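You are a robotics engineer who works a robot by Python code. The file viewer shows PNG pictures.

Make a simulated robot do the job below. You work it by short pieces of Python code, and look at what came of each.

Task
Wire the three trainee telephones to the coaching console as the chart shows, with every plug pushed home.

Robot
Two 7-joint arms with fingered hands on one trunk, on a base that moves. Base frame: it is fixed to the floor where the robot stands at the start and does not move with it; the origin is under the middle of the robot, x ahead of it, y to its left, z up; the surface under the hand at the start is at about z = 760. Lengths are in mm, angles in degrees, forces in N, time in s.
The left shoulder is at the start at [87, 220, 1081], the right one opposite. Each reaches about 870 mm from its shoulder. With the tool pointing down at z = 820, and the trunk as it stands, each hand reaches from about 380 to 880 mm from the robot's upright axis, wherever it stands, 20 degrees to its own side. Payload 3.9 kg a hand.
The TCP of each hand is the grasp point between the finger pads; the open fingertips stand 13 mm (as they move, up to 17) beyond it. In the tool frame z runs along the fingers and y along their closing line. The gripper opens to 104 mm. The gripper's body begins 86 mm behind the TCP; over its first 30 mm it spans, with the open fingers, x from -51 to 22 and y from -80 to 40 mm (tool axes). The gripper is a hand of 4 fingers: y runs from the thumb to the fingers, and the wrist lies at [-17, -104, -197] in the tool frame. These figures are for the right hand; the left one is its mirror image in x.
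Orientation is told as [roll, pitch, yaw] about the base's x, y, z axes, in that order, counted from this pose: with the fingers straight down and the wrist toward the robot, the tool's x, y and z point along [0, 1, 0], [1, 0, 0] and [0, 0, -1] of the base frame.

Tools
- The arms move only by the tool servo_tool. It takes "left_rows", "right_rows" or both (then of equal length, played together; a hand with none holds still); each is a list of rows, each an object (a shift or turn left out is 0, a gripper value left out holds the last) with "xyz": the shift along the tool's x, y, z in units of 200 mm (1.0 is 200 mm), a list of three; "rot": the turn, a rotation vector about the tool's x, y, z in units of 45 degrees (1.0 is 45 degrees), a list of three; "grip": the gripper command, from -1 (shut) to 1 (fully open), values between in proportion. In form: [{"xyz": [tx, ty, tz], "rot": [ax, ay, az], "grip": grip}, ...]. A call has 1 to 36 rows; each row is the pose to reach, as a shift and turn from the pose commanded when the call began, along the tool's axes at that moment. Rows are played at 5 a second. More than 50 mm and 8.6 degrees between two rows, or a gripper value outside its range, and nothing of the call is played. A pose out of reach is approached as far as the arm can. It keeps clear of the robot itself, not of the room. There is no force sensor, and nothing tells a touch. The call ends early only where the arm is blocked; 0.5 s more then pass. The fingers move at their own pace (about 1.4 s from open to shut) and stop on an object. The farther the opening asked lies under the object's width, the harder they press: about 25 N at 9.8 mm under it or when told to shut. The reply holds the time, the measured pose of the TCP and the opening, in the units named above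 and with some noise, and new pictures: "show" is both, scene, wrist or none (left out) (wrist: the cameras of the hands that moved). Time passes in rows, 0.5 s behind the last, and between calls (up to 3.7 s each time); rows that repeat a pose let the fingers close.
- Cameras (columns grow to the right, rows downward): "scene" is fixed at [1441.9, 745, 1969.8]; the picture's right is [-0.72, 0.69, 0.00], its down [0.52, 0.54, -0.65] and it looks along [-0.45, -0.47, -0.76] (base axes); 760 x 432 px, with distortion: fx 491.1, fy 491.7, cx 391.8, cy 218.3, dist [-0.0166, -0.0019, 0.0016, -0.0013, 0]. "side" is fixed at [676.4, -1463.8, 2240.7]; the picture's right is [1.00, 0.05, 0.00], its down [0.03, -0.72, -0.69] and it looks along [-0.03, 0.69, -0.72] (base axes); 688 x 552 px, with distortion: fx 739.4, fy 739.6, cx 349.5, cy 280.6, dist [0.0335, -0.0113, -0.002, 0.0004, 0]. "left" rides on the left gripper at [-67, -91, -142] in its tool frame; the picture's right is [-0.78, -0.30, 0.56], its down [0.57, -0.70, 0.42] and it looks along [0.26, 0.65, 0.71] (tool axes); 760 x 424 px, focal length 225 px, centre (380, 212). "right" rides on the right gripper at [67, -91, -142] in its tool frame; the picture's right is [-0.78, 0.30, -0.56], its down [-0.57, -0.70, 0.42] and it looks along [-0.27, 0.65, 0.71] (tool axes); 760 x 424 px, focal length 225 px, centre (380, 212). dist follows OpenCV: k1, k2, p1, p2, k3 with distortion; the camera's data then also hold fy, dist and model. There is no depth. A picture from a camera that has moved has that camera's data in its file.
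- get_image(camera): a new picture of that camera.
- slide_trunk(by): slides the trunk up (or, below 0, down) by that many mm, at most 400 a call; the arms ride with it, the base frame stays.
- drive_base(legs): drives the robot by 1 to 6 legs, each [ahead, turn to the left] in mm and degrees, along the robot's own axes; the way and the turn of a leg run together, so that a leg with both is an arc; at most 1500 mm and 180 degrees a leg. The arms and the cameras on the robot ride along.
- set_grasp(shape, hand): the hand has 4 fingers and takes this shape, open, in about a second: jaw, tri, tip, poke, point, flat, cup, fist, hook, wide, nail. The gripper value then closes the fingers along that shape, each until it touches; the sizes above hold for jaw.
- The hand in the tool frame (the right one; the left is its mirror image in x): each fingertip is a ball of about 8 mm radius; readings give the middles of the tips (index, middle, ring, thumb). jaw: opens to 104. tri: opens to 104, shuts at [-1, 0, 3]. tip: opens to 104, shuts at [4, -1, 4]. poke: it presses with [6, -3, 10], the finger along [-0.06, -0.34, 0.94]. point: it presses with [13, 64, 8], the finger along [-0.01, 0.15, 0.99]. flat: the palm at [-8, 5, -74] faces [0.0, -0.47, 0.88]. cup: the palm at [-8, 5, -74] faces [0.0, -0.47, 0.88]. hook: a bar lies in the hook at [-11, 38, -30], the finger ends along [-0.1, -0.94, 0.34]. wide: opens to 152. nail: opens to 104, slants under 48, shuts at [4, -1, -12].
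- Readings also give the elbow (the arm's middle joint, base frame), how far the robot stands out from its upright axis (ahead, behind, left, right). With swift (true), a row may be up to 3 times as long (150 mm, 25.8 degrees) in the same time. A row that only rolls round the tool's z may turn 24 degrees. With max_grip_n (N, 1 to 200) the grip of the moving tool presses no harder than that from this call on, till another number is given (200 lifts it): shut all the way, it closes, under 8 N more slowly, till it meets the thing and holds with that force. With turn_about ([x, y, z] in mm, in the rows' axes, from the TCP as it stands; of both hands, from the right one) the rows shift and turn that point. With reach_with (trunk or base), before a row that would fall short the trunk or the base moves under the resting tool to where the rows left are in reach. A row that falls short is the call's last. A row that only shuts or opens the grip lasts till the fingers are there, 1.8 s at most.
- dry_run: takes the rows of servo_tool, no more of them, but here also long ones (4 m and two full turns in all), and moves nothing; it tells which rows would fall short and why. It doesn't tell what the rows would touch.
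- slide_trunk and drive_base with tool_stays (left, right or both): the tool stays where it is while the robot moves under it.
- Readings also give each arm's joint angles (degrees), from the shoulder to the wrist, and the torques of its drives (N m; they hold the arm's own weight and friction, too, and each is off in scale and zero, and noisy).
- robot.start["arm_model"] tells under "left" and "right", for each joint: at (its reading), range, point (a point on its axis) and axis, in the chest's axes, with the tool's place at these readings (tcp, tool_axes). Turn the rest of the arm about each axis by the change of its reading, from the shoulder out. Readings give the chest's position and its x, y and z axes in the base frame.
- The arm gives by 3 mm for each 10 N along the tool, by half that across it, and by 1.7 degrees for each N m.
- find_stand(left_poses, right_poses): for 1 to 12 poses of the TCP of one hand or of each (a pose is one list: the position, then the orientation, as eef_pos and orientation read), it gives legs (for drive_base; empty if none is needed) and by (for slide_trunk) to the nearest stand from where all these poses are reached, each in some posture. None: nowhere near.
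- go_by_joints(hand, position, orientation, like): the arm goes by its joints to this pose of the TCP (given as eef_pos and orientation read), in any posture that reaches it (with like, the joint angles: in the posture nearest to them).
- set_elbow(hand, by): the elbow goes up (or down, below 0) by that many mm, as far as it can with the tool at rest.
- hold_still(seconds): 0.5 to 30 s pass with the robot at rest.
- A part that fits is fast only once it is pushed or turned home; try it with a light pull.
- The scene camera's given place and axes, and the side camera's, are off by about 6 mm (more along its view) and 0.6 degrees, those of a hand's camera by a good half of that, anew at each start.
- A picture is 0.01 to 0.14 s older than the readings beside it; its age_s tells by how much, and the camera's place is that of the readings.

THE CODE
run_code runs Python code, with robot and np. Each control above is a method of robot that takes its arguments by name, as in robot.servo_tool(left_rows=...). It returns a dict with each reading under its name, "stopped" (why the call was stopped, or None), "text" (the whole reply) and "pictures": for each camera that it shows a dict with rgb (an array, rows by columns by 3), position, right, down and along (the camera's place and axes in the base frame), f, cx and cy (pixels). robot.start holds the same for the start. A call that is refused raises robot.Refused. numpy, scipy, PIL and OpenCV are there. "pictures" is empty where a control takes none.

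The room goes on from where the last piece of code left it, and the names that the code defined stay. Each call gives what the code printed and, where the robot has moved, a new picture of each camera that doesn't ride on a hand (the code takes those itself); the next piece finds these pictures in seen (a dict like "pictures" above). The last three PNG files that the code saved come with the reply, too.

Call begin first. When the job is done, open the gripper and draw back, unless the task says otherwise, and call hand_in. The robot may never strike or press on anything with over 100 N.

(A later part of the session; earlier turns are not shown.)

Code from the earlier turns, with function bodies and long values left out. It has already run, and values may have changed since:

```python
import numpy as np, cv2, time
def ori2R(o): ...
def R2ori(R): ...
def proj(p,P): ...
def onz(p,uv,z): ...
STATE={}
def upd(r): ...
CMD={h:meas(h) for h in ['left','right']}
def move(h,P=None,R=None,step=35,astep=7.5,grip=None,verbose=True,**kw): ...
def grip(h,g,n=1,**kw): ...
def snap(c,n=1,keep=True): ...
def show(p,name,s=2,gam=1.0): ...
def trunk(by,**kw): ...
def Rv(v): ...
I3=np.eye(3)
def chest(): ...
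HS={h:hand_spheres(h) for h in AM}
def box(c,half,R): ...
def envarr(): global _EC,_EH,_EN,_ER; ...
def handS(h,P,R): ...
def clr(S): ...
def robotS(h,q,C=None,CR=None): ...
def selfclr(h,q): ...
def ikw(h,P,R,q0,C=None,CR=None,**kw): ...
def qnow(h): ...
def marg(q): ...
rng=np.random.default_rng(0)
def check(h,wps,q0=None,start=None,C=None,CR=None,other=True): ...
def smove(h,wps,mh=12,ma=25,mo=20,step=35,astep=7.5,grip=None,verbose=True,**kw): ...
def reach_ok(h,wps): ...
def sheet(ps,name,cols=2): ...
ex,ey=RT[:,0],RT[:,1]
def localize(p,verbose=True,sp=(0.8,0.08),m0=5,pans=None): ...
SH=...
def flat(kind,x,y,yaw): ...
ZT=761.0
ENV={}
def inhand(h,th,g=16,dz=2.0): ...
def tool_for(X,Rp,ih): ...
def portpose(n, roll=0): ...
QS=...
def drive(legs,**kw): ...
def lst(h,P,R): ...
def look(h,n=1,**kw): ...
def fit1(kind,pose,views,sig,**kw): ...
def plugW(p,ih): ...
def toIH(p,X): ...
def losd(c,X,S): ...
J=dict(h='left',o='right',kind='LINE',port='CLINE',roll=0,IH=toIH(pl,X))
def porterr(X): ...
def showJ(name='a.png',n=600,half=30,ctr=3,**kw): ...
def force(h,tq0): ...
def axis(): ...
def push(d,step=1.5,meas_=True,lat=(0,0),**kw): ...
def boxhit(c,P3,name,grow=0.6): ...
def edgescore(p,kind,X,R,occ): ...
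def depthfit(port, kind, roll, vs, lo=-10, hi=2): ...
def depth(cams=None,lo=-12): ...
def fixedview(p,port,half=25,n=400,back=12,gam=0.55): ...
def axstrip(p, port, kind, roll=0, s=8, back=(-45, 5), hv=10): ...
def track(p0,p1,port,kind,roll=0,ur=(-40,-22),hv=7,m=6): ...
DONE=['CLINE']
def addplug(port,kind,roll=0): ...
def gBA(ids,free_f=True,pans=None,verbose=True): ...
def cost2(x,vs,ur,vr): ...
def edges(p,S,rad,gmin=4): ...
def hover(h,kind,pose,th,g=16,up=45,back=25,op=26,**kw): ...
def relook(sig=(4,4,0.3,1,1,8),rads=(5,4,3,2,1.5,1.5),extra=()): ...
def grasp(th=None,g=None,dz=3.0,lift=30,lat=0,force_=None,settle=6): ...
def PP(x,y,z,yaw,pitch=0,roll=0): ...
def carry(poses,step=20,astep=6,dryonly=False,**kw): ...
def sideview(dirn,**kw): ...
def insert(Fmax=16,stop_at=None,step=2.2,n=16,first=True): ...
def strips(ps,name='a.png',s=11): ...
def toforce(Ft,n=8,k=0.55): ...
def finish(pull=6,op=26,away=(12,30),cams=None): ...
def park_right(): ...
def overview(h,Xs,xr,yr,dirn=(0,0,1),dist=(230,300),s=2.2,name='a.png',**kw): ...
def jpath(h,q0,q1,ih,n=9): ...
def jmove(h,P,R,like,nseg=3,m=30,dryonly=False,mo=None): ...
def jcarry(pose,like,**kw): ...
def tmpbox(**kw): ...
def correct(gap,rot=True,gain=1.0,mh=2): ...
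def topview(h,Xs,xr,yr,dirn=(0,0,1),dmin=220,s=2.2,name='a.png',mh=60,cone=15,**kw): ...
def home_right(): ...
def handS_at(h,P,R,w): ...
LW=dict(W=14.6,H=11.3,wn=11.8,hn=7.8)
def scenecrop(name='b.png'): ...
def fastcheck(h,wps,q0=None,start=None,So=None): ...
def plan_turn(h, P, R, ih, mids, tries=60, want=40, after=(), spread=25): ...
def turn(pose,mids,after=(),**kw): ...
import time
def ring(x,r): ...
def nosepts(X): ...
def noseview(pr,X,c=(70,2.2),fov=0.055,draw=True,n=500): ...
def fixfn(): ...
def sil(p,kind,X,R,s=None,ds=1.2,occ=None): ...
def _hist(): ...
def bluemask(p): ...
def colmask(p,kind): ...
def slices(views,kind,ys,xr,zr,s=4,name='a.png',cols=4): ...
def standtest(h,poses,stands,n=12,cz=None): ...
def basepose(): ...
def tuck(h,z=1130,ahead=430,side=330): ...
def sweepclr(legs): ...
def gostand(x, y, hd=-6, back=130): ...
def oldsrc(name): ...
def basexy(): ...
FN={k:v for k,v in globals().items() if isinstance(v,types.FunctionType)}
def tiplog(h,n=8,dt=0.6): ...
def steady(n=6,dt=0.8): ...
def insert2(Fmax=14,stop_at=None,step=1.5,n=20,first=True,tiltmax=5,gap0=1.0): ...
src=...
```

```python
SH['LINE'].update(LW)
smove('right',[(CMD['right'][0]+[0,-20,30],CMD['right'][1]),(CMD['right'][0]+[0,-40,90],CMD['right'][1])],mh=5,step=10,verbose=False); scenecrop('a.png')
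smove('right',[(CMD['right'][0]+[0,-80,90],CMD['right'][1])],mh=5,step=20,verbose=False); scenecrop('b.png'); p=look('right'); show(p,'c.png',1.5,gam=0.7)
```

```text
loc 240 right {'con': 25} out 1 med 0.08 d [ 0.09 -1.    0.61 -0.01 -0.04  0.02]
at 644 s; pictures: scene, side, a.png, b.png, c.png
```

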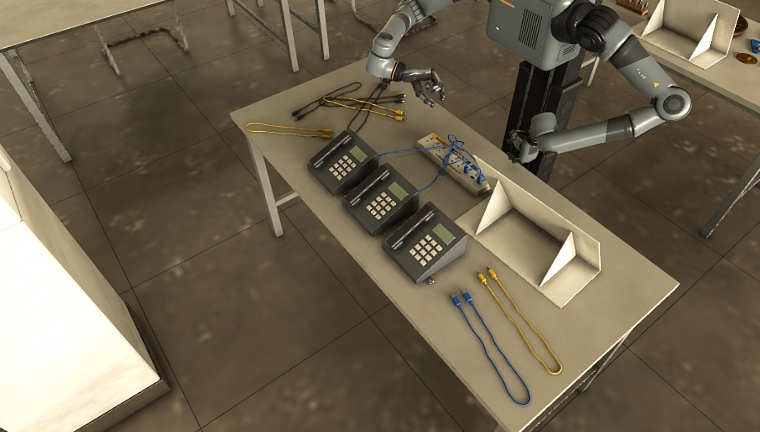

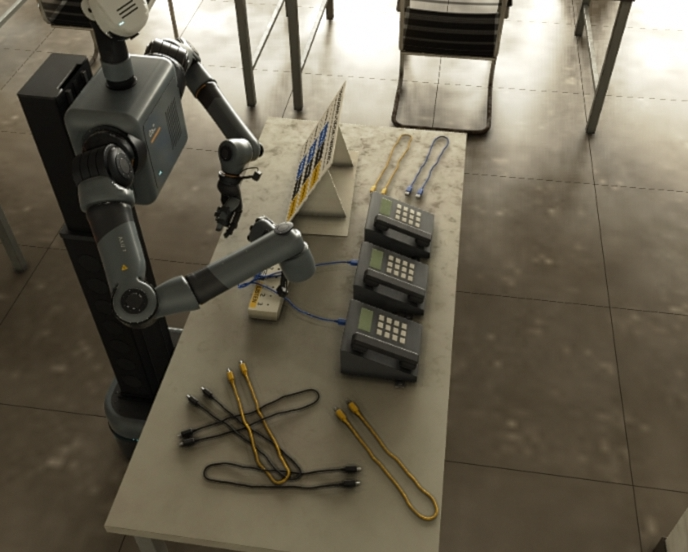

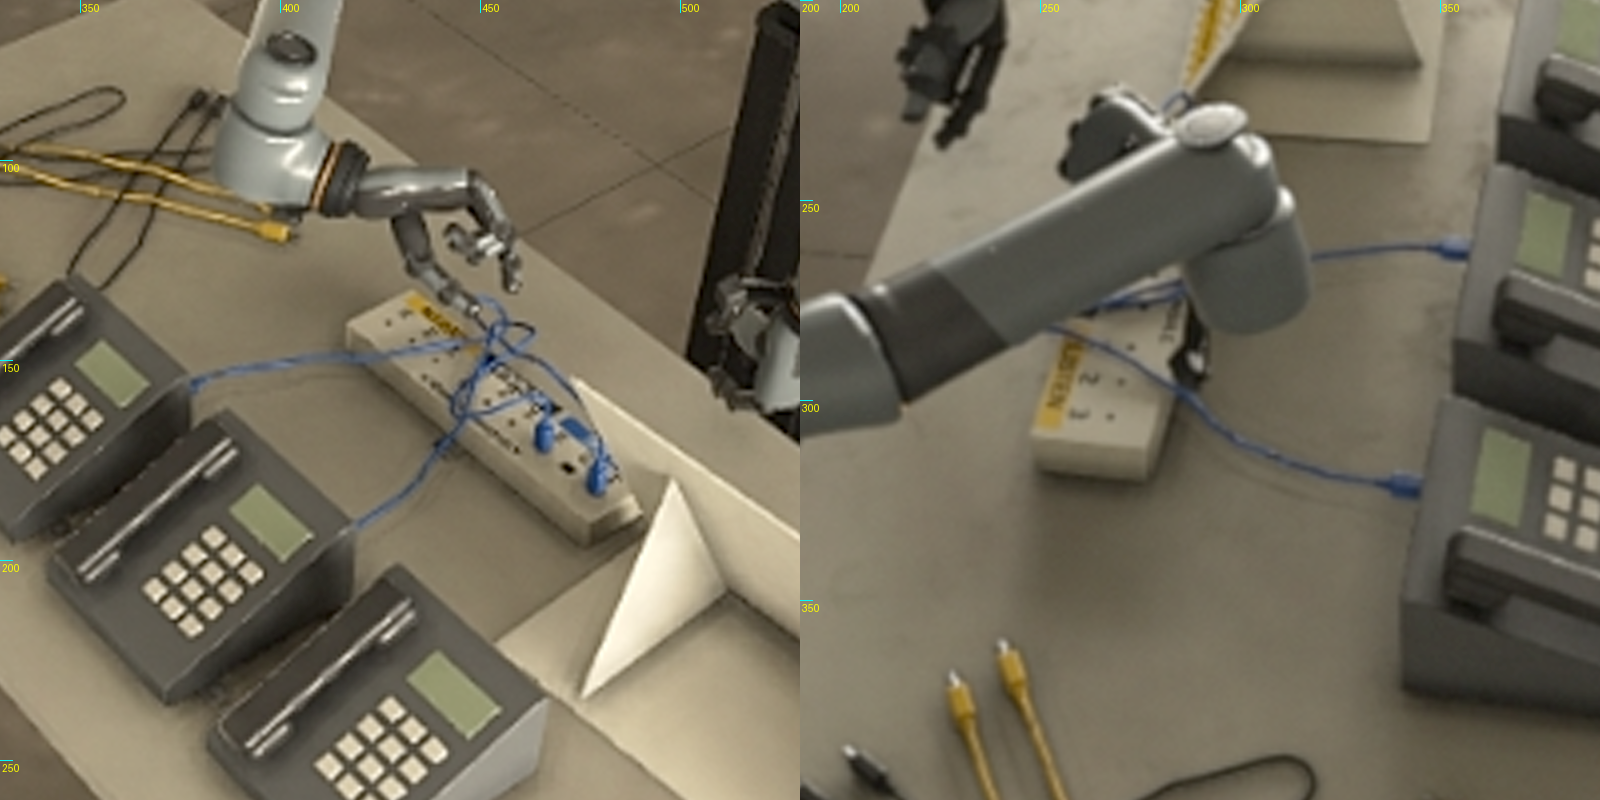

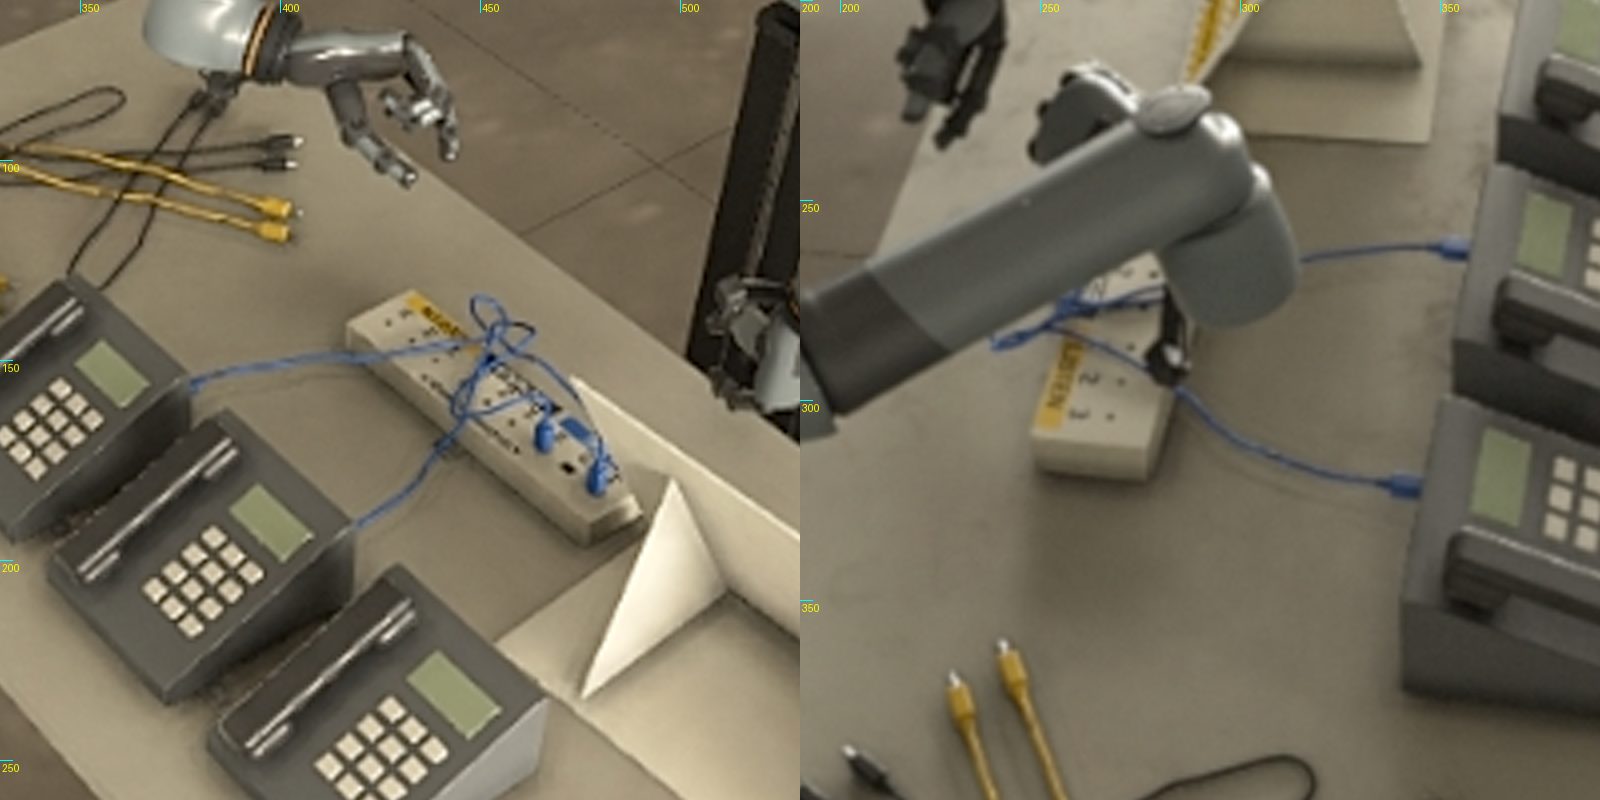

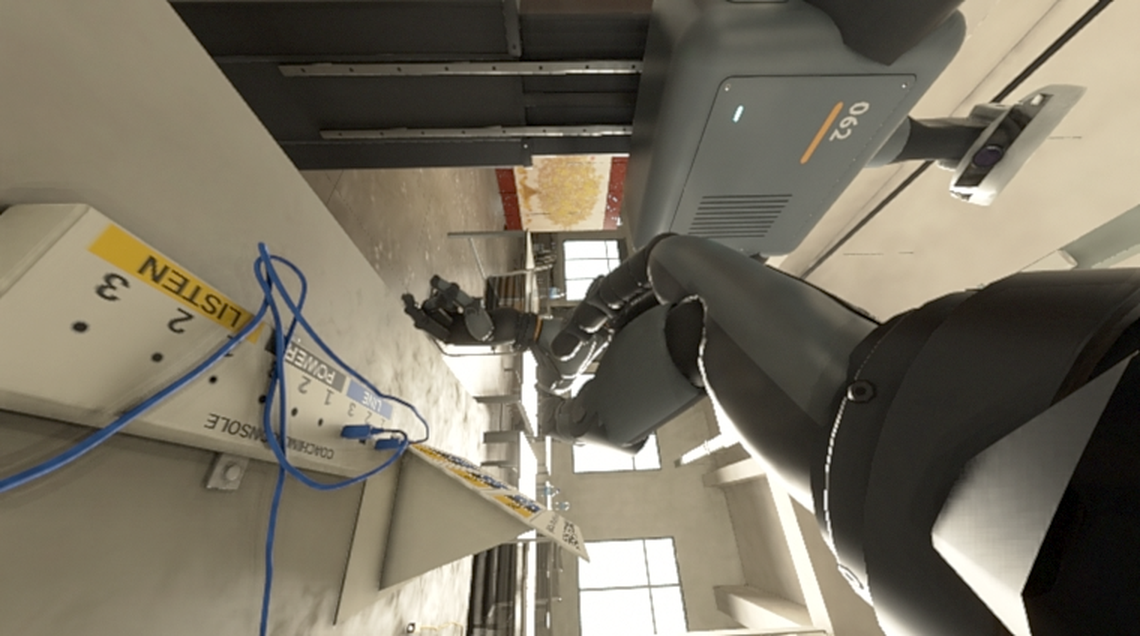

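```python
C,CR=chest()
for nm,pose in (('B3a',flat('LINE',770,360,-105)),('Y3a',flat('LISTEN',660,350,-105)),('Y3b',flat('LISTEN',695,345,-105))):
  for th in (33,10):
    P,R=tool_for(*pose,inhand('left',th,16,3)); print(nm,th,clr(handS('left',P,R)[15:]),R2ori(R).round())
    standtest('left',[(P,R)],[(53,-3,-6.6),(53,-3,-6.6,1380),(75,200,-6,1380)],n=10)
for port,kind,th in (('ALINE','LINE',10),('ALINE','LINE',20),('APOWER','POWER',15),('ALISTEN','LISTEN',25)):
  for h in ('left','right'):
    P,R=tool_for(*portpose(port,0),inhand(h,th,16,3)); P2=P-ex*20; print(port,h,th,clr(handS(h,P,R)[15:]),clr(handS(h,P2,R)[15:]),R2ori(R).round())
```

```text
B3a 33 (6.0, 6, 'table') [-32.   8.  -0.]
   (53, -3, -6.6) [None]
   (53, -3, -6.6, 1380) [None]
   (75, 200, -6, 1380) [None]
B3a 10 (27.2, 6, 'table') [-10.   1.   1.]
   (53, -3, -6.6) [(27, -36, 226, [53, 45, -81, 29, 124, -24, -15])]
   (53, -3, -6.6, 1380) [None]
   (75, 200, -6, 1380) [None]
Y3a 33 (-22.7, 20, 'gus338_9') [-32.   8.  -0.]
   (53, -3, -6.6) [(39, -36, 260, [45, 63, -108, 51, 29, 33, 109])]
   (53, -3, -6.6, 1380) [None]
   (75, 200, -6, 1380) [(14, -33, 206, [54, 37, -112, 41, -150, -17, -62])]
Y3a 10 (-33.2, 20, 'chart') [-10.   1.   1.]
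   (53, -3, -6.6) [(64, -46, 271, [25, 69, -64, 80, 48, -15, 53])]
   (53, -3, -6.6, 1380) [(50, -47, 224, [31, 51, -75, 52, 72, -4, 30])]
   (75, 200, -6, 1380) [(28, -46, 34, [8, 5, -7, 65, 5, -35, 18])]
Y3b 33 (6.4, 6, 'table') [-32.   8.  -0.]
   (53, -3, -6.6) [(9, -46, 222, [55, 43, -122, 14, -155, -49, -45])]
   (53, -3, -6.6, 1380) [None]
   (75, 200, -6, 1380) [(36, -50, 101, [25, 13, -2, 42, 55, -38, -9])]
Y3b 10 (-2.9, 20, 'chart') [-10.   1.   1.]
   (53, -3, -6.6) [(58, -32, 175, [13, 35, -7, 69, 43, -45, 5])]
   (53, -3, -6.6, 1380) [(18, -31, 201, [47, 38, -129, 32, 77, 16, 71])]
   (75, 200, -6, 1380) [(29, -31, 185, [36, 36, -62, 44, -126, 16, -143])]
ALINE left 10 (11.2, 20, 'chart') (-4.1, 20, 'chart') [-10.   1. 100.]
ALINE right 10 (14.5, 20, 'chart') (-3.3, 20, 'chart') [  10.    1. -112.]
ALINE left 20 (-10.8, 20, 'chart') (-22.8, 20, 'chart') [-20.   4. 100.]
ALINE right 20 (-11.1, 20, 'chart') (-28.3, 20, 'chart') [  20.    4. -112.]
APOWER left 15 (28.9, 11, 'gus84_5') (20.6, 5, 'gus84_5') [-15.   3. 100.]
APOWER right 15 (-1.6, 20, 'chart') (-18.8, 20, 'chart') [  15.    2. -112.]
ALISTEN left 25 (34.4, 2, 'phA') (43.0, 6, 'chartbase') [-24.   5. 100.]
ALISTEN right 25 (-26.9, 20, 'chart') (-44.1, 20, 'chart') [  25.    5. -111.]
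at 644 s; pictures: none, as the robot has not moved
```

```python
sd=seen['side']; sc=seen['scene']
for nm,p,uv,z in [('chair bar L',sd,(396,128),10),('chair bar R',sd,(488,131),10),('tbl leg',sd,(250,106),0),('tbl leg2',sd,(298,108),0),('leg3',sd,(592,132),0),('chair2',sd,(110,104),10),('chair2b',sd,(178,75),10),('our corner NL',sd,(268,119),ZT),('our corner FL',sd,(466,134),ZT),('our corner NR',sd,(106,527),ZT),
                  ('white corner',sc,(168,383),0),('white edge',sc,(100,432),0),('cornerNL',sc,(679,286),ZT),('leg NL?',sc,(612,362),300),('behind table leg',sc,(706,236),0),('behind leg2',sc,(530,117),0),('our leg FR',sc,(279,235),0)]:
    print(nm,onz(p,uv,z).round())
print(ENV['table'],ENV['chart'],ENV['chartbase'],ENV['phA'],ENV['hsA'])
show(sc,'a.png',2.2,gam=0.7); show(sd,'b.png',2,gam=0.7)
```

```text
chair bar L [ 772. 1808.   10.]
chair bar R [1248. 1800.   10.]
tbl leg [ -22. 1993.    0.]
tbl leg2 [ 241. 1986.    0.]
leg3 [1788. 1826.    0.]
chair2 [-776. 1957.   10.]
chair2b [-471. 2271.   10.]
our corner NL [290. 740. 761.]
our corner FL [979. 681. 761.]
our corner NR [ 134. -777.  761.]
white corner [1544. -478.    0.]
white edge [1829. -481.    0.]
cornerNL [290. 764. 761.]
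leg NL? [341. 747. 300.]
behind table leg [-835.  736.    0.]
behind leg2 [-991. -487.    0.]
our leg FR [ 755. -805.    0.]
(array([540., -20., 741.]), array([350., 790.,  20.]), array([[ 0.99,  0.11,  0.  ],
       [-0.11,  0.99, -0.  ],
       [-0.  ,  0.  ,  1.  ]])) (array([490.93, 362.61, 897.71]), array([212.63, 148.6 ,   3.  ]), array([[-0.05, -0.51,  0.86],
       [-1.  ,  0.02, -0.04],
       [ 0.  , -0.86, -0.51]])) (array([512.84, 362.89, 762.  ]), array([ 97.  , 211.63,   2.  ]), array([[ 1.  ,  0.05,  0.  ],
       [-0.05,  1.  , -0.  ],
       [-0.  ,  0.  ,  1.  ]])) (array([747.22, 158.8 , 806.  ]), array([90., 83., 45.]), array([[ 0.99,  0.11,  0.  ],
       [-0.11,  0.99, -0.  ],
       [-0.  ,  0.  ,  1.  ]])) (array([750.65, 103.56, 857.  ]), array([85., 22., 22.]), array([[ 0.99,  0.11,  0.  ],
       [-0.11,  0.99, -0.  ],
       [-0.  ,  0.  ,  1.  ]]))
at 644 s; pictures: a.png, b.png
```

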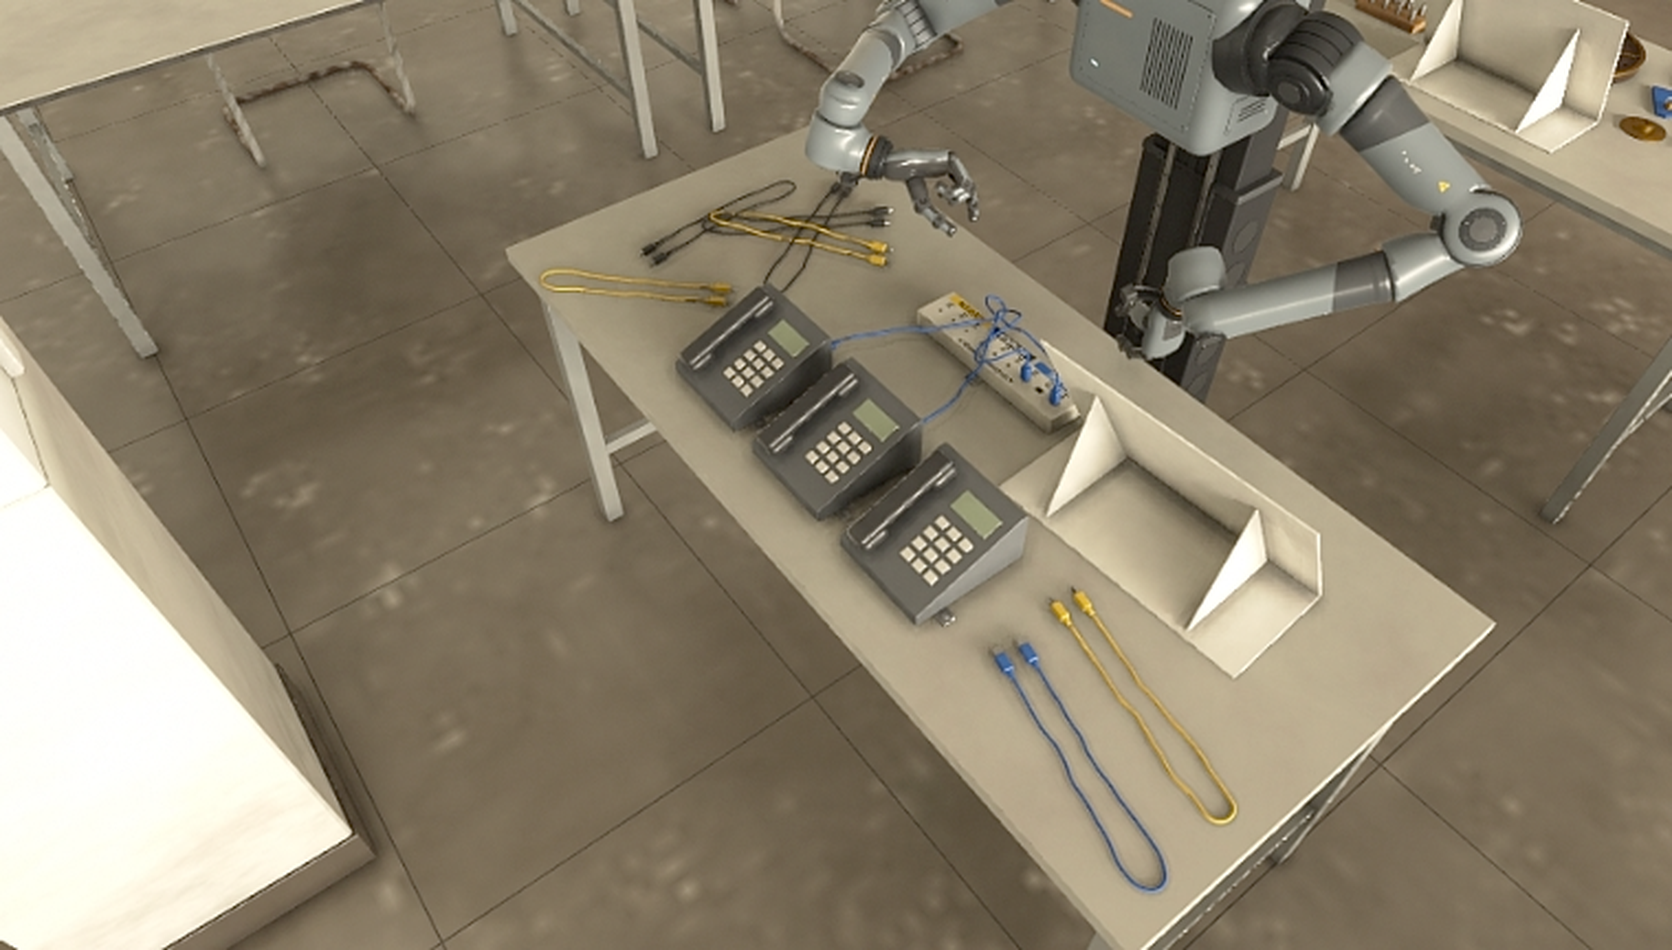

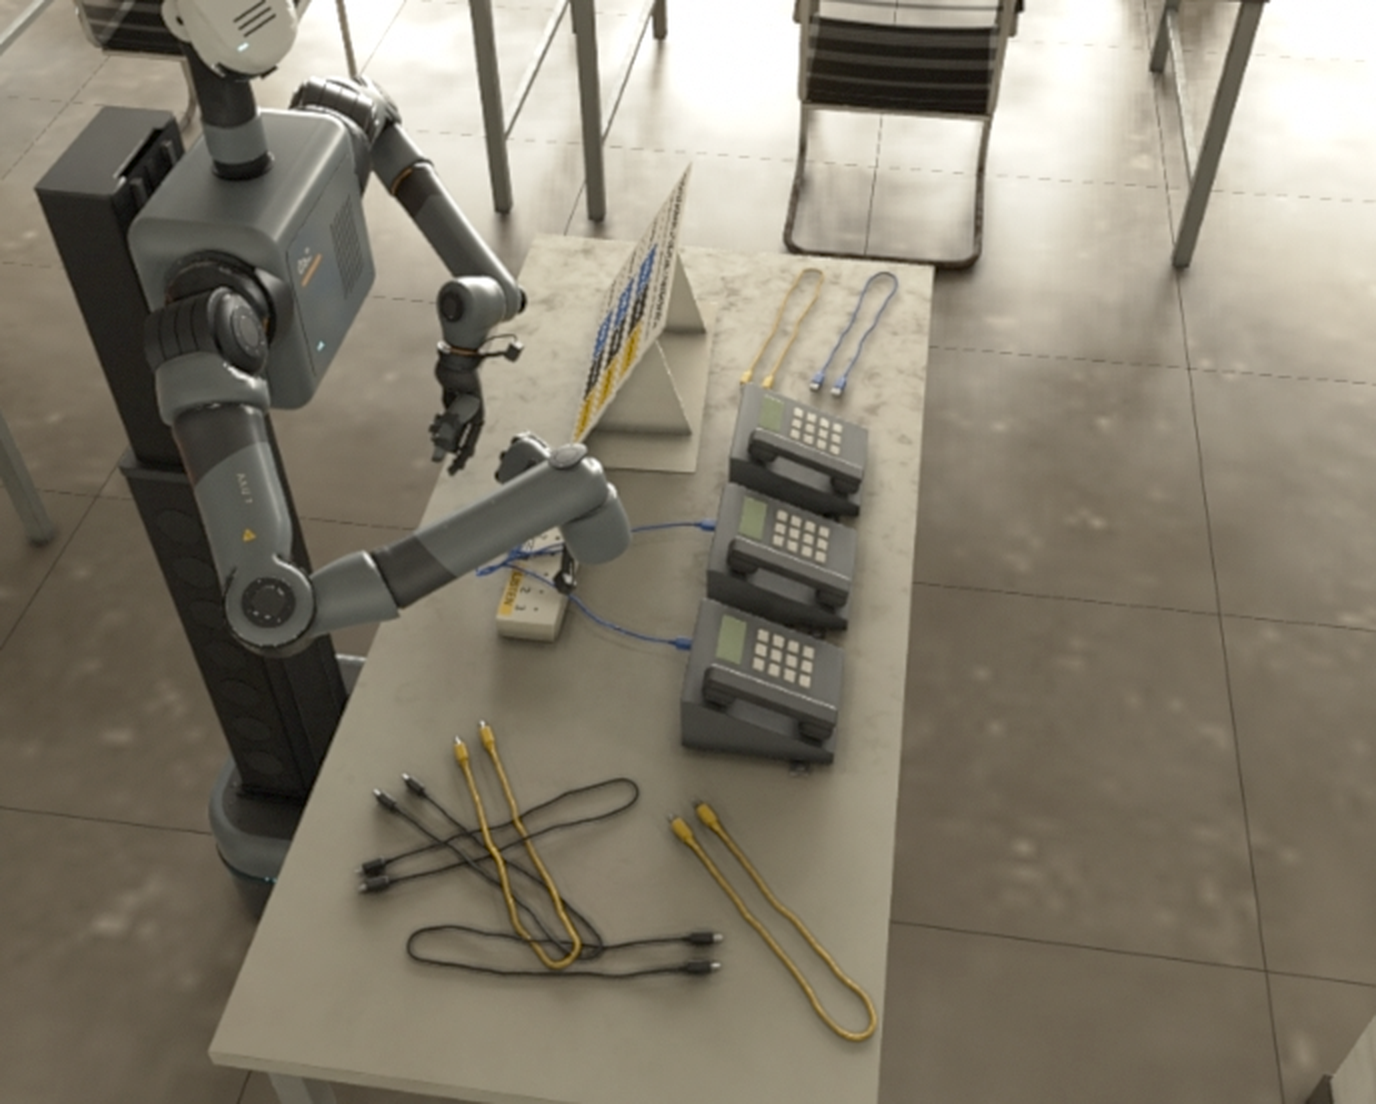

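```python
def armbest(h,P,R,C,CR,n=10,seeds=()):
    b=None; nh=len(HS[h])
    for k in range(n+len(seeds)):
        q0=np.array(seeds[k],float) if k<len(seeds) else np.array([rng.uniform(20,110),rng.uniform(20,110),rng.uniform(-135,-30),rng.uniform(30,110),rng.uniform(-150,150),rng.uniform(-90,90),rng.uniform(-150,150)])
        q,e=ikw(h,P,R,q0,C,CR,it=30,marg=8)
        if e<1:
            ca=clr(robotS(h,q,C,CR)[nh:])[0]; sc=min(ca,selfclr(h,q),marg(q)*4)
            if b is None or sc>b[0]: b=(round(sc),round(ca),q.round().astype(int).tolist())
    return b
def nearstand(y,hd,z,d=142):
    x=195+y*np.tan(np.radians(6.07))-d; return np.array([x,y,z],float),Rv([0,0,hd])
FN.update(armbest=armbest,nearstand=nearstand)
t0=time.time()
def scan(h,P,R,ys,hds,zs,top=3,n=5):
    out=[]
    for y in ys:
        for hd in hds:
            for z in zs:
                C,CR=nearstand(y,hd,z)
                sh=C+CR@[87,220 if h=='left' else -220,0]
                if np.linalg.norm(P+R@[17 if h=='left' else -17,-104,-197]-sh)>760: continue
                b=armbest(h,P,R,C,CR,n)
                if b: out.append((b,(y,hd,z)))
    out.sort(key=lambda o:-o[0][0]); return out[:top]
FN['scan']=scan
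for nm,pose,th in (('B3a',flat('LINE',770,360,-105),33),('B3a',flat('LINE',770,360,-105),10),('Y3b',flat('LISTEN',695,345,-105),33)):
    P,R=tool_for(*pose,inhand('left',th,16,3)); print(nm,th,scan('left',P,R,(100,300,500),(-6,-30,-55),(1200,1330)))
for port,th in (('ALINE',10),('APOWER',15),('ALISTEN',25)):
    P,R=tool_for(*portpose(port,0),inhand('left',th,16,3)); print(port,th,scan('left',P,R,(-350,-200,-50),(-6,-30),(1200,1330)))
print(time.time()-t0)
```

```text
B3a 33 [((45, 45, [53, 67, -134, 66, -57, -26, -114]), (500, -55, 1330)), ((38, 38, [44, 73, -137, 76, 120, 42, 64]), (300, -55, 1330)), ((34, 34, [56, 94, -119, 94, -44, -18, -147]), (500, -55, 1200))]
B3a 10 [((35, 36, [90, 81, -138, 97, -141, 34, -44]), (500, -55, 1200)), ((33, 33, [41, 72, -107, 83, 4, -36, 158]), (500, -55, 1330)), ((20, 20, [76, 25, -139, 50, -118, 21, -55]), (500, -30, 1330))]
Y3b 33 [((-10, -10, [56, 67, -138, 83, -39, -38, -133]), (500, -55, 1330)), ((-14, -14, [55, 95, -120, 110, -30, -31, -164]), (500, -55, 1200)), ((-16, -16, [41, 78, -139, 73, -70, -44, -106]), (300, -55, 1330))]
ALINE 10 [((17, 17, [59, 13, 138, 62, -117, -28, 88]), (-200, -30, 1330)), ((14, 14, [30, 33, 102, 27, -80, -42, 88]), (-350, -30, 1330)), ((14, 14, [23, 2, 63, 86, -50, -80, 77]), (-200, -30, 1200))]
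APOWER 15 [((44, 44, [28, 17, 45, 50, 142, 59, -96]), (-350, -6, 1330)), ((42, 42, [-6, 35, 20, 58, -3, -64, 115]), (-350, -30, 1330)), ((35, 35, [54, 103, -112, 72, -99, 43, -47]), (-350, -30, 1200))]
ALISTEN 25 [((79, 79, [29, 84, -91, 65, -123, 38, -15]), (-350, -30, 1330)), ((77, 77, [69, 106, -126, 86, -118, 42, -21]), (-350, -30, 1200)), ((76, 76, [11, 26, 2, 82, -11, -82, 115]), (-350, -6, 1200))]
6.204600811004639
at 644 s; pictures: none, as the robot has not moved
```

```python
def farstand(y,hd,z,d=150):
    x=895+y*np.tan(np.radians(6.07))+d; return np.array([x,y,z],float),Rv([0,0,hd])
def evalst(items,stands,n=8):
    for st in stands:
        C,CR=np.array([st[0],st[1],st[3]],float),Rv([0,0,st[2]]); print(st)
        for nm,h,(P,R) in items:
            sh=C+CR@[87,220 if h=='left' else -220,0]
            if np.linalg.norm(P+R@[17 if h=='left' else -17,-104,-197]-sh)>760: continue
            b=armbest(h,P,R,C,CR,n,seeds=QS[:6])
            if b and b[0]>15: print('     ',nm,h,b,'hand',clr(handS(h,P,R)[15:])[::2])
FN.update(farstand=farstand,evalst=evalst)
items=[]
for h in ('left','right'):
    for nm,pose,th in (('B3a',flat('LINE',770,360,-105),10),('B3b',flat('LINE',805,345,-105),33),('Y3b',flat('LISTEN',695,345,-105),30),('Y3a',flat('LISTEN',660,350,-105),30)):
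        items.append((nm+'_%d'%th,h,tool_for(*pose,inhand(h,th,16,3))))
    for port,th in (('ALINE',5),('APOWER',10),('ALISTEN',15)):
        items.append((port,h,tool_for(*portpose(port,0),inhand(h,th,16,3))))
    items.append(('LINE2r180',h,tool_for(*portpose('LINE2',180),inhand(h,33,20,3))))
evalst(items,[(800,1020,-96,1200),(950,1000,-110,1200),(1090,400,174,1270),(1070,200,174,1270),(1045,0,174,1270),(1200,300,174,1270)])
```

```text
(800, 1020, -96, 1200)
      B3a_10 left (65, 78, [62, -7, -66, 28, 32, -96, 151]) hand (27.2, 'table')
      B3b_33 left (57, 130, [33, -7, -32, 54, -28, -88, 151]) hand (6.0, 'table')
      Y3a_30 right (52, 72, [57, -10, -8, 30, 148, 92, -27]) hand (9.6, 'table')
(950, 1000, -110, 1200)
      B3b_33 left (125, 138, [75, 10, -97, 39, -120, 84, -3]) hand (6.0, 'table')
      Y3a_30 right (39, 141, [57, -11, -49, 22, 2, -82, 162]) hand (9.6, 'table')
(1090, 400, 174, 1270)
      B3a_10 left (72, 72, [37, 26, -67, 77, -106, 96, 65]) hand (27.2, 'table')
      B3b_33 left (103, 110, [58, 18, -99, 72, -89, 89, 87]) hand (6.0, 'table')
      Y3b_30 left (30, 30, [48, 14, -70, 52, -113, 105, 66]) hand (9.3, 'table')
      ALINE left (60, 60, [5, 53, -27, 87, -88, 60, 106]) hand (18.1, 'gus84_3')
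      APOWER left (71, 71, [12, 66, -37, 102, 98, -57, -56]) hand (27.7, 'phA')
      ALISTEN left (98, 98, [25, 73, -52, 92, 115, -58, -66]) hand (30.1, 'phA')
      LINE2r180 left (32, 32, [63, 58, -137, 68, 85, 62, -41]) hand (2.9, 'bBLINE')
      B3a_10 right (22, 162, [77, 5, -115, 100, -143, 84, -21]) hand (27.5, 'table')
      Y3b_30 right (51, 161, [89, 3, -126, 97, -151, 63, 6]) hand (9.6, 'table')
      Y3a_30 right (65, 153, [94, 0, -131, 93, -148, 55, 9]) hand (9.6, 'table')
      ALINE right (50, 50, [41, 3, -57, 60, -123, 47, 154]) hand (21.8, 'gus84_3')
      APOWER right (34, 34, [42, -10, -63, 60, 47, -50, -6]) hand (11.9, 'chart')
(1070, 200, 174, 1270)
      B3a_10 left (58, 68, [59, -9, -86, 58, 95, -84, -94]) hand (27.2, 'table')
      ALINE left (59, 59, [21, 38, -45, 90, -108, 53, 135]) hand (18.1, 'gus84_3')
      APOWER left (78, 78, [19, 42, -42, 87, -100, 58, 129]) hand (27.7, 'phA')
      ALISTEN left (108, 108, [46, 62, -78, 106, 97, -38, -32]) hand (30.1, 'phA')
      LINE2r180 left (24, 24, [57, 56, -105, 69, -107, -36, 138]) hand (2.9, 'bBLINE')
      B3a_10 right (17, 162, [-15, 49, -62, 122, -31, -67, 108]) hand (27.5, 'table')
      B3b_33 right (20, 150, [46, 64, -114, 131, 156, 64, -17]) hand (6.2, 'table')
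      Y3b_30 right (94, 147, [6, 60, -72, 114, -25, -46, 136]) hand (9.6, 'table')
      Y3a_30 right (104, 142, [-7, 46, -51, 111, -15, -43, 110]) hand (9.6, 'table')
      ALINE right (56, 56, [25, 33, -49, 87, -112, 52, 141]) hand (21.8, 'gus84_3')
      APOWER right (36, 36, [31, 25, -52, 78, -111, 54, 145]) hand (11.9, 'chart')
      ALISTEN right (17, 17, [36, 16, -54, 68, -109, 55, 146]) hand (-4.1, 'chart')
      LINE2r180 right (38, 38, [70, 0, -106, 56, 153, 37, -110]) hand (6.9, 'bLINE3')
(1045, 0, 174, 1270)
      ALINE left (56, 56, [37, 11, -57, 70, -123, 49, 154]) hand (18.1, 'gus84_3')
      APOWER left (81, 81, [32, 18, -63, 92, 50, -55, -6]) hand (27.7, 'phA')
      ALISTEN left (111, 111, [73, 33, -107, 98, 83, -19, 8]) hand (30.1, 'phA')
      LINE2r180 left (34, 34, [86, 15, -137, 84, 149, 57, -79]) hand (2.9, 'bBLINE')
      B3a_10 right (107, 163, [-33, 78, -38, 117, -30, -35, 125]) hand (27.5, 'table')
      B3b_33 right (132, 157, [-33, 86, -36, 104, -104, -15, -139]) hand (6.2, 'table')
      Y3b_30 right (150, 153, [-26, 68, -33, 106, -16, -13, 119]) hand (9.6, 'table')
      Y3a_30 right (152, 152, [-17, 69, -38, 104, -6, -14, 113]) hand (9.6, 'table')
      ALINE right (62, 62, [7, 51, -31, 90, -92, 57, 113]) hand (21.8, 'gus84_3')
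      APOWER right (42, 42, [14, 46, -37, 88, -95, 60, 122]) hand (11.9, 'chart')
      ALISTEN right (23, 23, [20, 41, -42, 84, -97, 62, 129]) hand (-4.1, 'chart')
      LINE2r180 right (39, 39, [62, 37, -102, 88, 134, 37, -106]) hand (6.9, 'bLINE3')
(1200, 300, 174, 1270)
      B3a_10 left (78, 78, [57, -3, -68, 22, -100, 95, 45]) hand (27.2, 'table')
      B3b_33 left (51, 130, [63, -10, -93, 40, 96, -98, -97]) hand (6.0, 'table')
      ALINE left (60, 60, [30, 37, -37, 62, -92, 61, 109]) hand (18.1, 'gus84_3')
      APOWER left (72, 72, [34, 42, -45, 55, -79, 64, 104]) hand (27.7, 'phA')
      ALISTEN left (100, 100, [43, 50, -56, 69, 108, -64, -60]) hand (30.1, 'phA')
      LINE2r180 left (19, 19, [45, 33, -32, 22, 145, -48, -164]) hand (2.9, 'bBLINE')
      B3a_10 right (105, 167, [56, 37, -111, 109, 9, -77, 146]) hand (27.5, 'table')
      B3b_33 right (37, 136, [-5, 34, -61, 108, -25, -50, 116]) hand (6.2, 'table')
      Y3b_30 right (96, 138, [12, 27, -59, 94, -11, -52, 110]) hand (9.6, 'table')
      Y3a_30 right (111, 138, [16, 25, -58, 89, -7, -50, 107]) hand (9.6, 'table')
      ALINE right (58, 58, [48, 5, -49, 41, -104, 49, 127]) hand (21.8, 'gus84_3')
      APOWER right (37, 37, [61, -1, -70, 44, 86, -44, -28]) hand (11.9, 'chart')
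at 644 s; pictures: none, as the robot has not moved
```

```python
for z in (0,400,800,1200,1600): print(z,proj(sc,np.array([1544,-478,z])).round())
ENV['cabinet']=box([1930,-1070,1000],[400,600,1000],I3)
ENV['farrow']=box([500,2250,560],[1800,500,560],I3)
ENV['backtable']=box([-1200,100,540],[400,800,540],I3); envarr()
print(tuck('left',side=300),tuck('right',side=300)); print(STATE['left_eef_pos'],STATE['right_eef_pos'],qnow('left'),qnow('right'),STATE['stands out'],STATE['left_elbow'],STATE['right_elbow'])
L1=[[-170,0],[0,90.6],[1190,0],[0,-90],[1365,0],[0,-90]]; L2=[[900,0],[0,-70]]
print(sweepclr(L1),sweepclr(L1+L2),sweepclr(L1+L2+[[210,0]]))
```

```text
0 [168. 383.]
400 [129. 337.]
800 [ 73. 272.]
1200 [-12. 172.]
1600 [-153.    1.]
no tuck right
True False
[513.7, 244.4, 1128.9] [420.5, -115.8, 1004.2] [ 14.1  88.7 -10.5  96.1 -66.2  98.2 -89.7] [  21.5   51.3  -27.5  109.8  132.1  -89.8 -132.4] [548.0, 238.0, 572.0, 512.0] [240.4, 484.4, 1271.9] [192.7, -456.5, 1111.1]
((-19.5, 4, 'farrow'), (1368, 1055, -96)) ((-19.5, 4, 'farrow'), (1272, 160, -166)) ((-19.5, 4, 'farrow'), (1068, 110, -166))
at 648 s; pictures: scene, side
```

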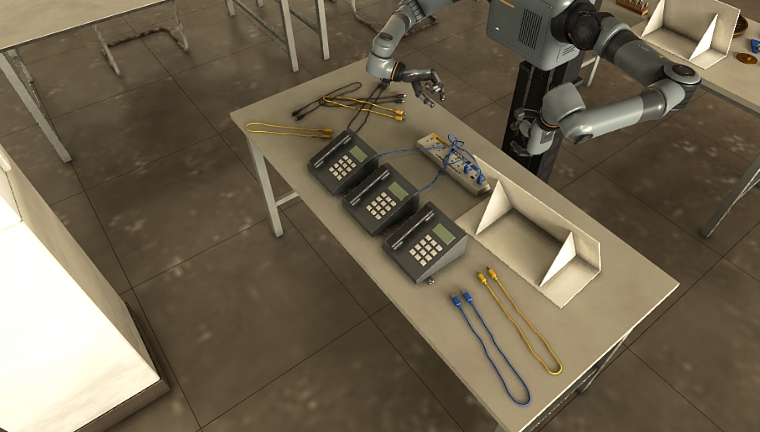

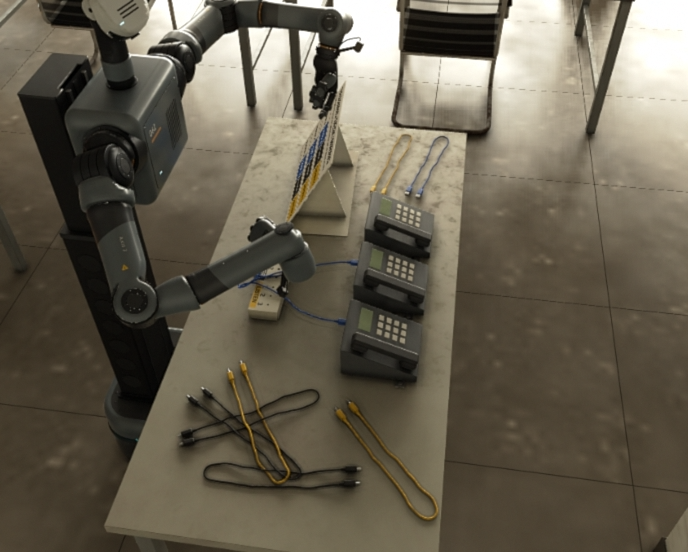

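```python
trunk(130)
C,CR=chest(); Pt=C+CR@[420,-280,0]; Pt[2]=1200
for ori in ([0,0,0],[0,20,30],[0,20,0]):
    print(ori); lst('right',Pt,CR@ori2R(ori))
P,R=CMD['right']; print(check('right',[(Pt,R)]),reach_ok('right',[(Pt,R)]))
for ori in ([0,0,0],[0,20,30],[0,0,60]):
    w=[(np.array([450,-200,1200.]),R),(Pt,CR@ori2R(ori))]; print(ori,check('right',w),reach_ok('right',w))
```

```text
trunk None [53.7, -4.5, 1401.3]
[0, 0, 0]
    9 415.9 182 [  -8.   53.   22.  135. -126.   89. -158.]
    7 564.4 185 [  48.  121.  -55.  137. -102.   41. -131.]
    3 295.2 75 [   2.    9.   29.  141. -155.  111.  169.]
[0, 20, 30]
    11 552.8 212 [-16. 136.  -2. 117. -46.  38. 161.]
    10 546.3 222 [-46. 114.  43. 134.  98. -56.  19.]
    2 537.2 87 [137. -18. 145. 118. -89. -71. -96.]
[0, 20, 0]
    21 548.6 230 [  93.  107.  -98.  123.  -88.   62. -146.]
    7 549.3 225 [-59. 113.  55. 137.  86. -61.  55.]
{'hand': (271.0, 37, 'hsC'), 'arm': (323.2, 9, 'hsC'), 'marg': 2, 'ikerr': np.float64(0.3), 'other': 377, 'self': 214, 'q': array([  30.,   75.,  -29.,   87.,  154., -113., -148.])} True
[0, 0, 0] {'hand': (274.4, 37, 'hsC'), 'arm': (326.7, 9, 'hsC'), 'marg': 2, 'ikerr': np.float64(37.0), 'other': 371, 'self': 166, 'q': array([-64., 105.,  50., 142.,  57., -49.,  66.])} False
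[0, 20, 30] {'hand': (274.4, 37, 'hsC'), 'arm': (326.7, 9, 'hsC'), 'marg': 7, 'ikerr': np.float64(0.3), 'other': 371, 'self': 209, 'q': array([-43., 115.,  41., 134.,  98., -55.,  19.])} True
[0, 0, 60] {'hand': (274.4, 37, 'hsC'), 'arm': (326.7, 9, 'hsC'), 'marg': 10, 'ikerr': np.float64(0.2), 'other': 371, 'self': 217, 'q': array([-46., 101.,  43., 132., 118., -47., -33.])} True
at 650 s; pictures: scene, side
```

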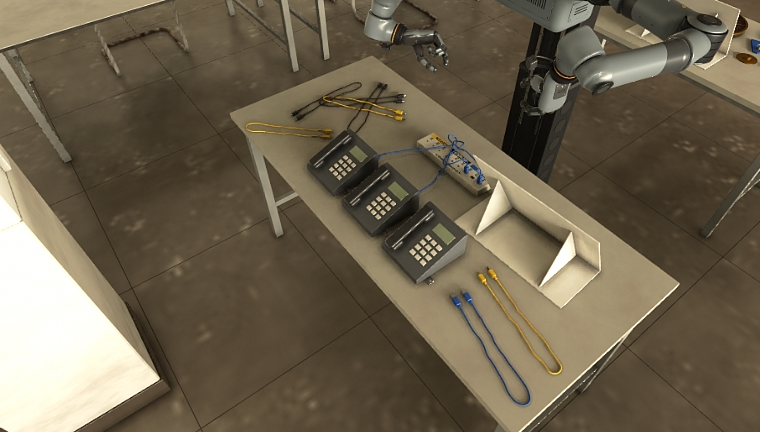

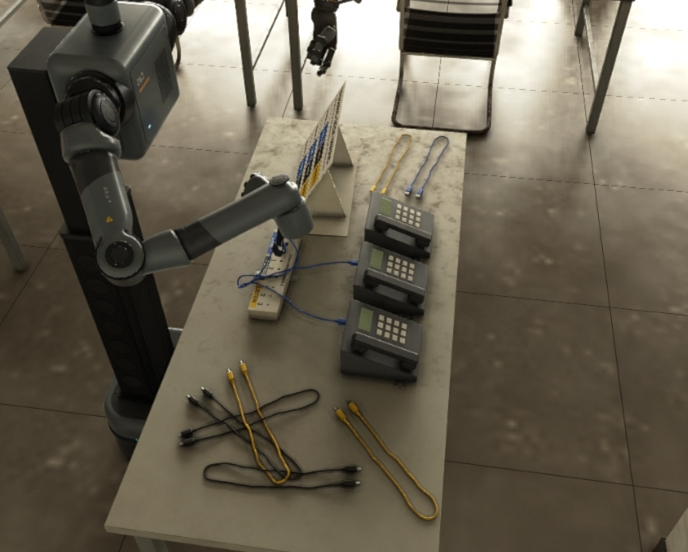

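```python
smove('right',[(np.array([430,-160,1230.]),CMD['right'][1])],verbose=False); print(qnow('right'),STATE['stands out'])
L1=[[-170,0],[0,90.6],[1170,0],[0,-90]]; L2=[[1365,0],[0,-90],[880,0],[0,-70]]
print(sweepclr(L1),sweepclr(L1+L2),sweepclr(L1+L2+[[210,0]]))
drive([[float(a),float(b)] for a,b in L1]); sheet([snap('left'),snap('right')],'a.png',1)
```

```text
[  24.7   58.4  -16.5  111.6  144.1  -94.9 -124.5] [560.0, 238.0, 571.0, 535.0]
((110.2, 4, 'farrow'), (9, 1180, -6)) ((8.0, 35, 'cabinet'), (1272, 160, -166)) ((8.0, 35, 'cabinet'), (1068, 110, -166))
drive None [5.1, 1192.7, -5.9] [6.2, 1191.3, 1405.1]
at 666 s; pictures: scene, side, a.png
```

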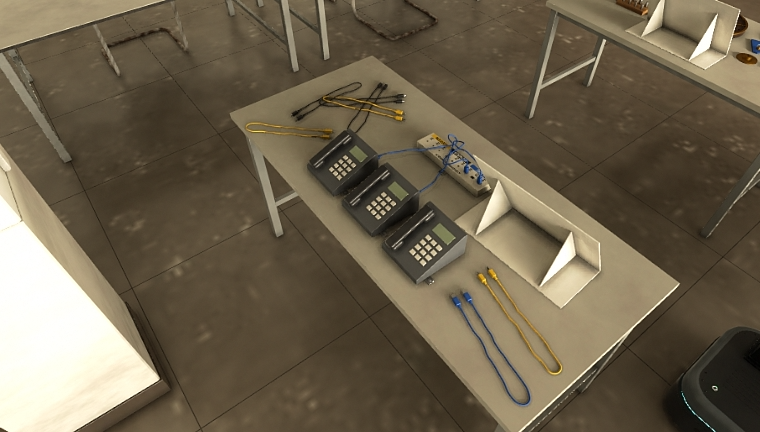

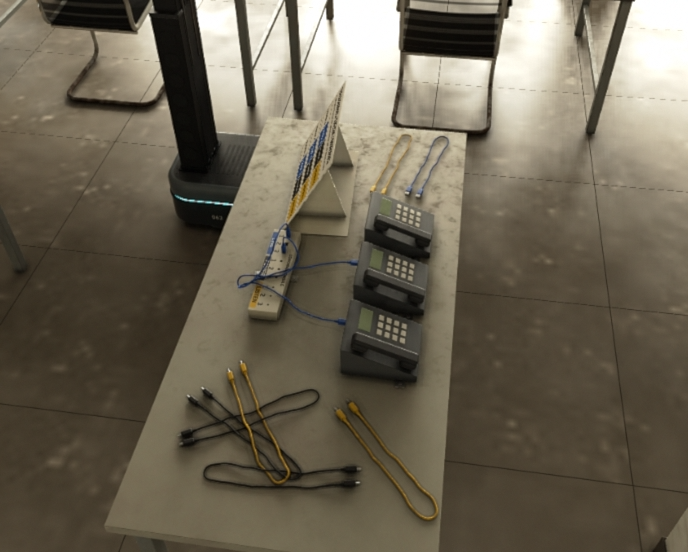

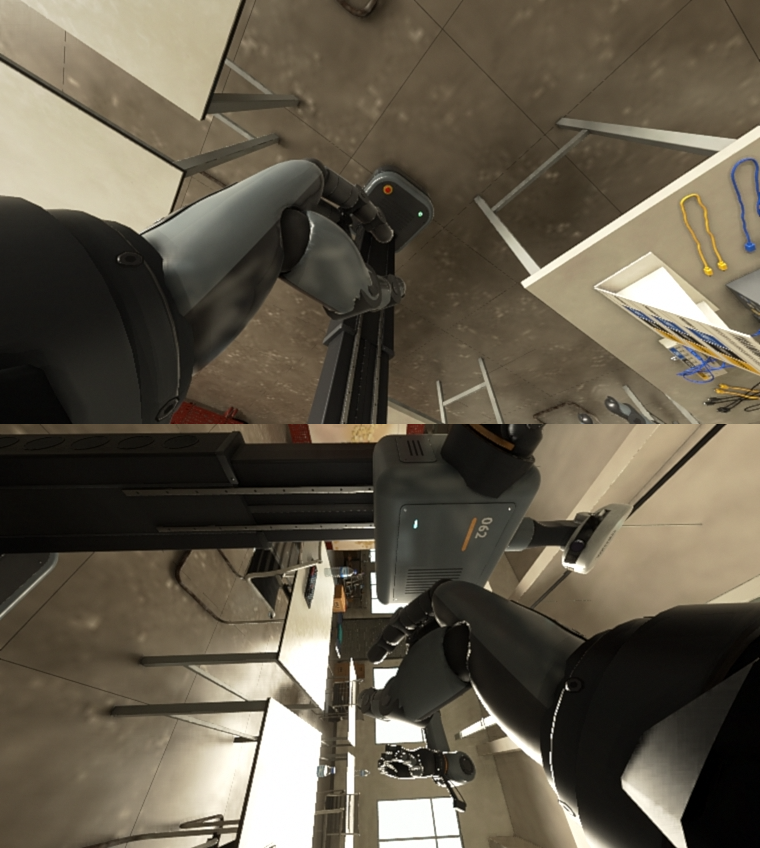

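```python
L2=[[1340.,0.],[0.,-90.],[720.,0.]]; print(sweepclr(L2))
drive(L2); sheet([snap('left'),snap('right')],'a.png',1)
```

```text
((208.0, 42, 'chart'), (1264, 339, -96))
drive None [1279.3, 345.8, -94.5] [1281.0, 346.6, 1405.7]
at 681 s; pictures: scene, side, a.png
```

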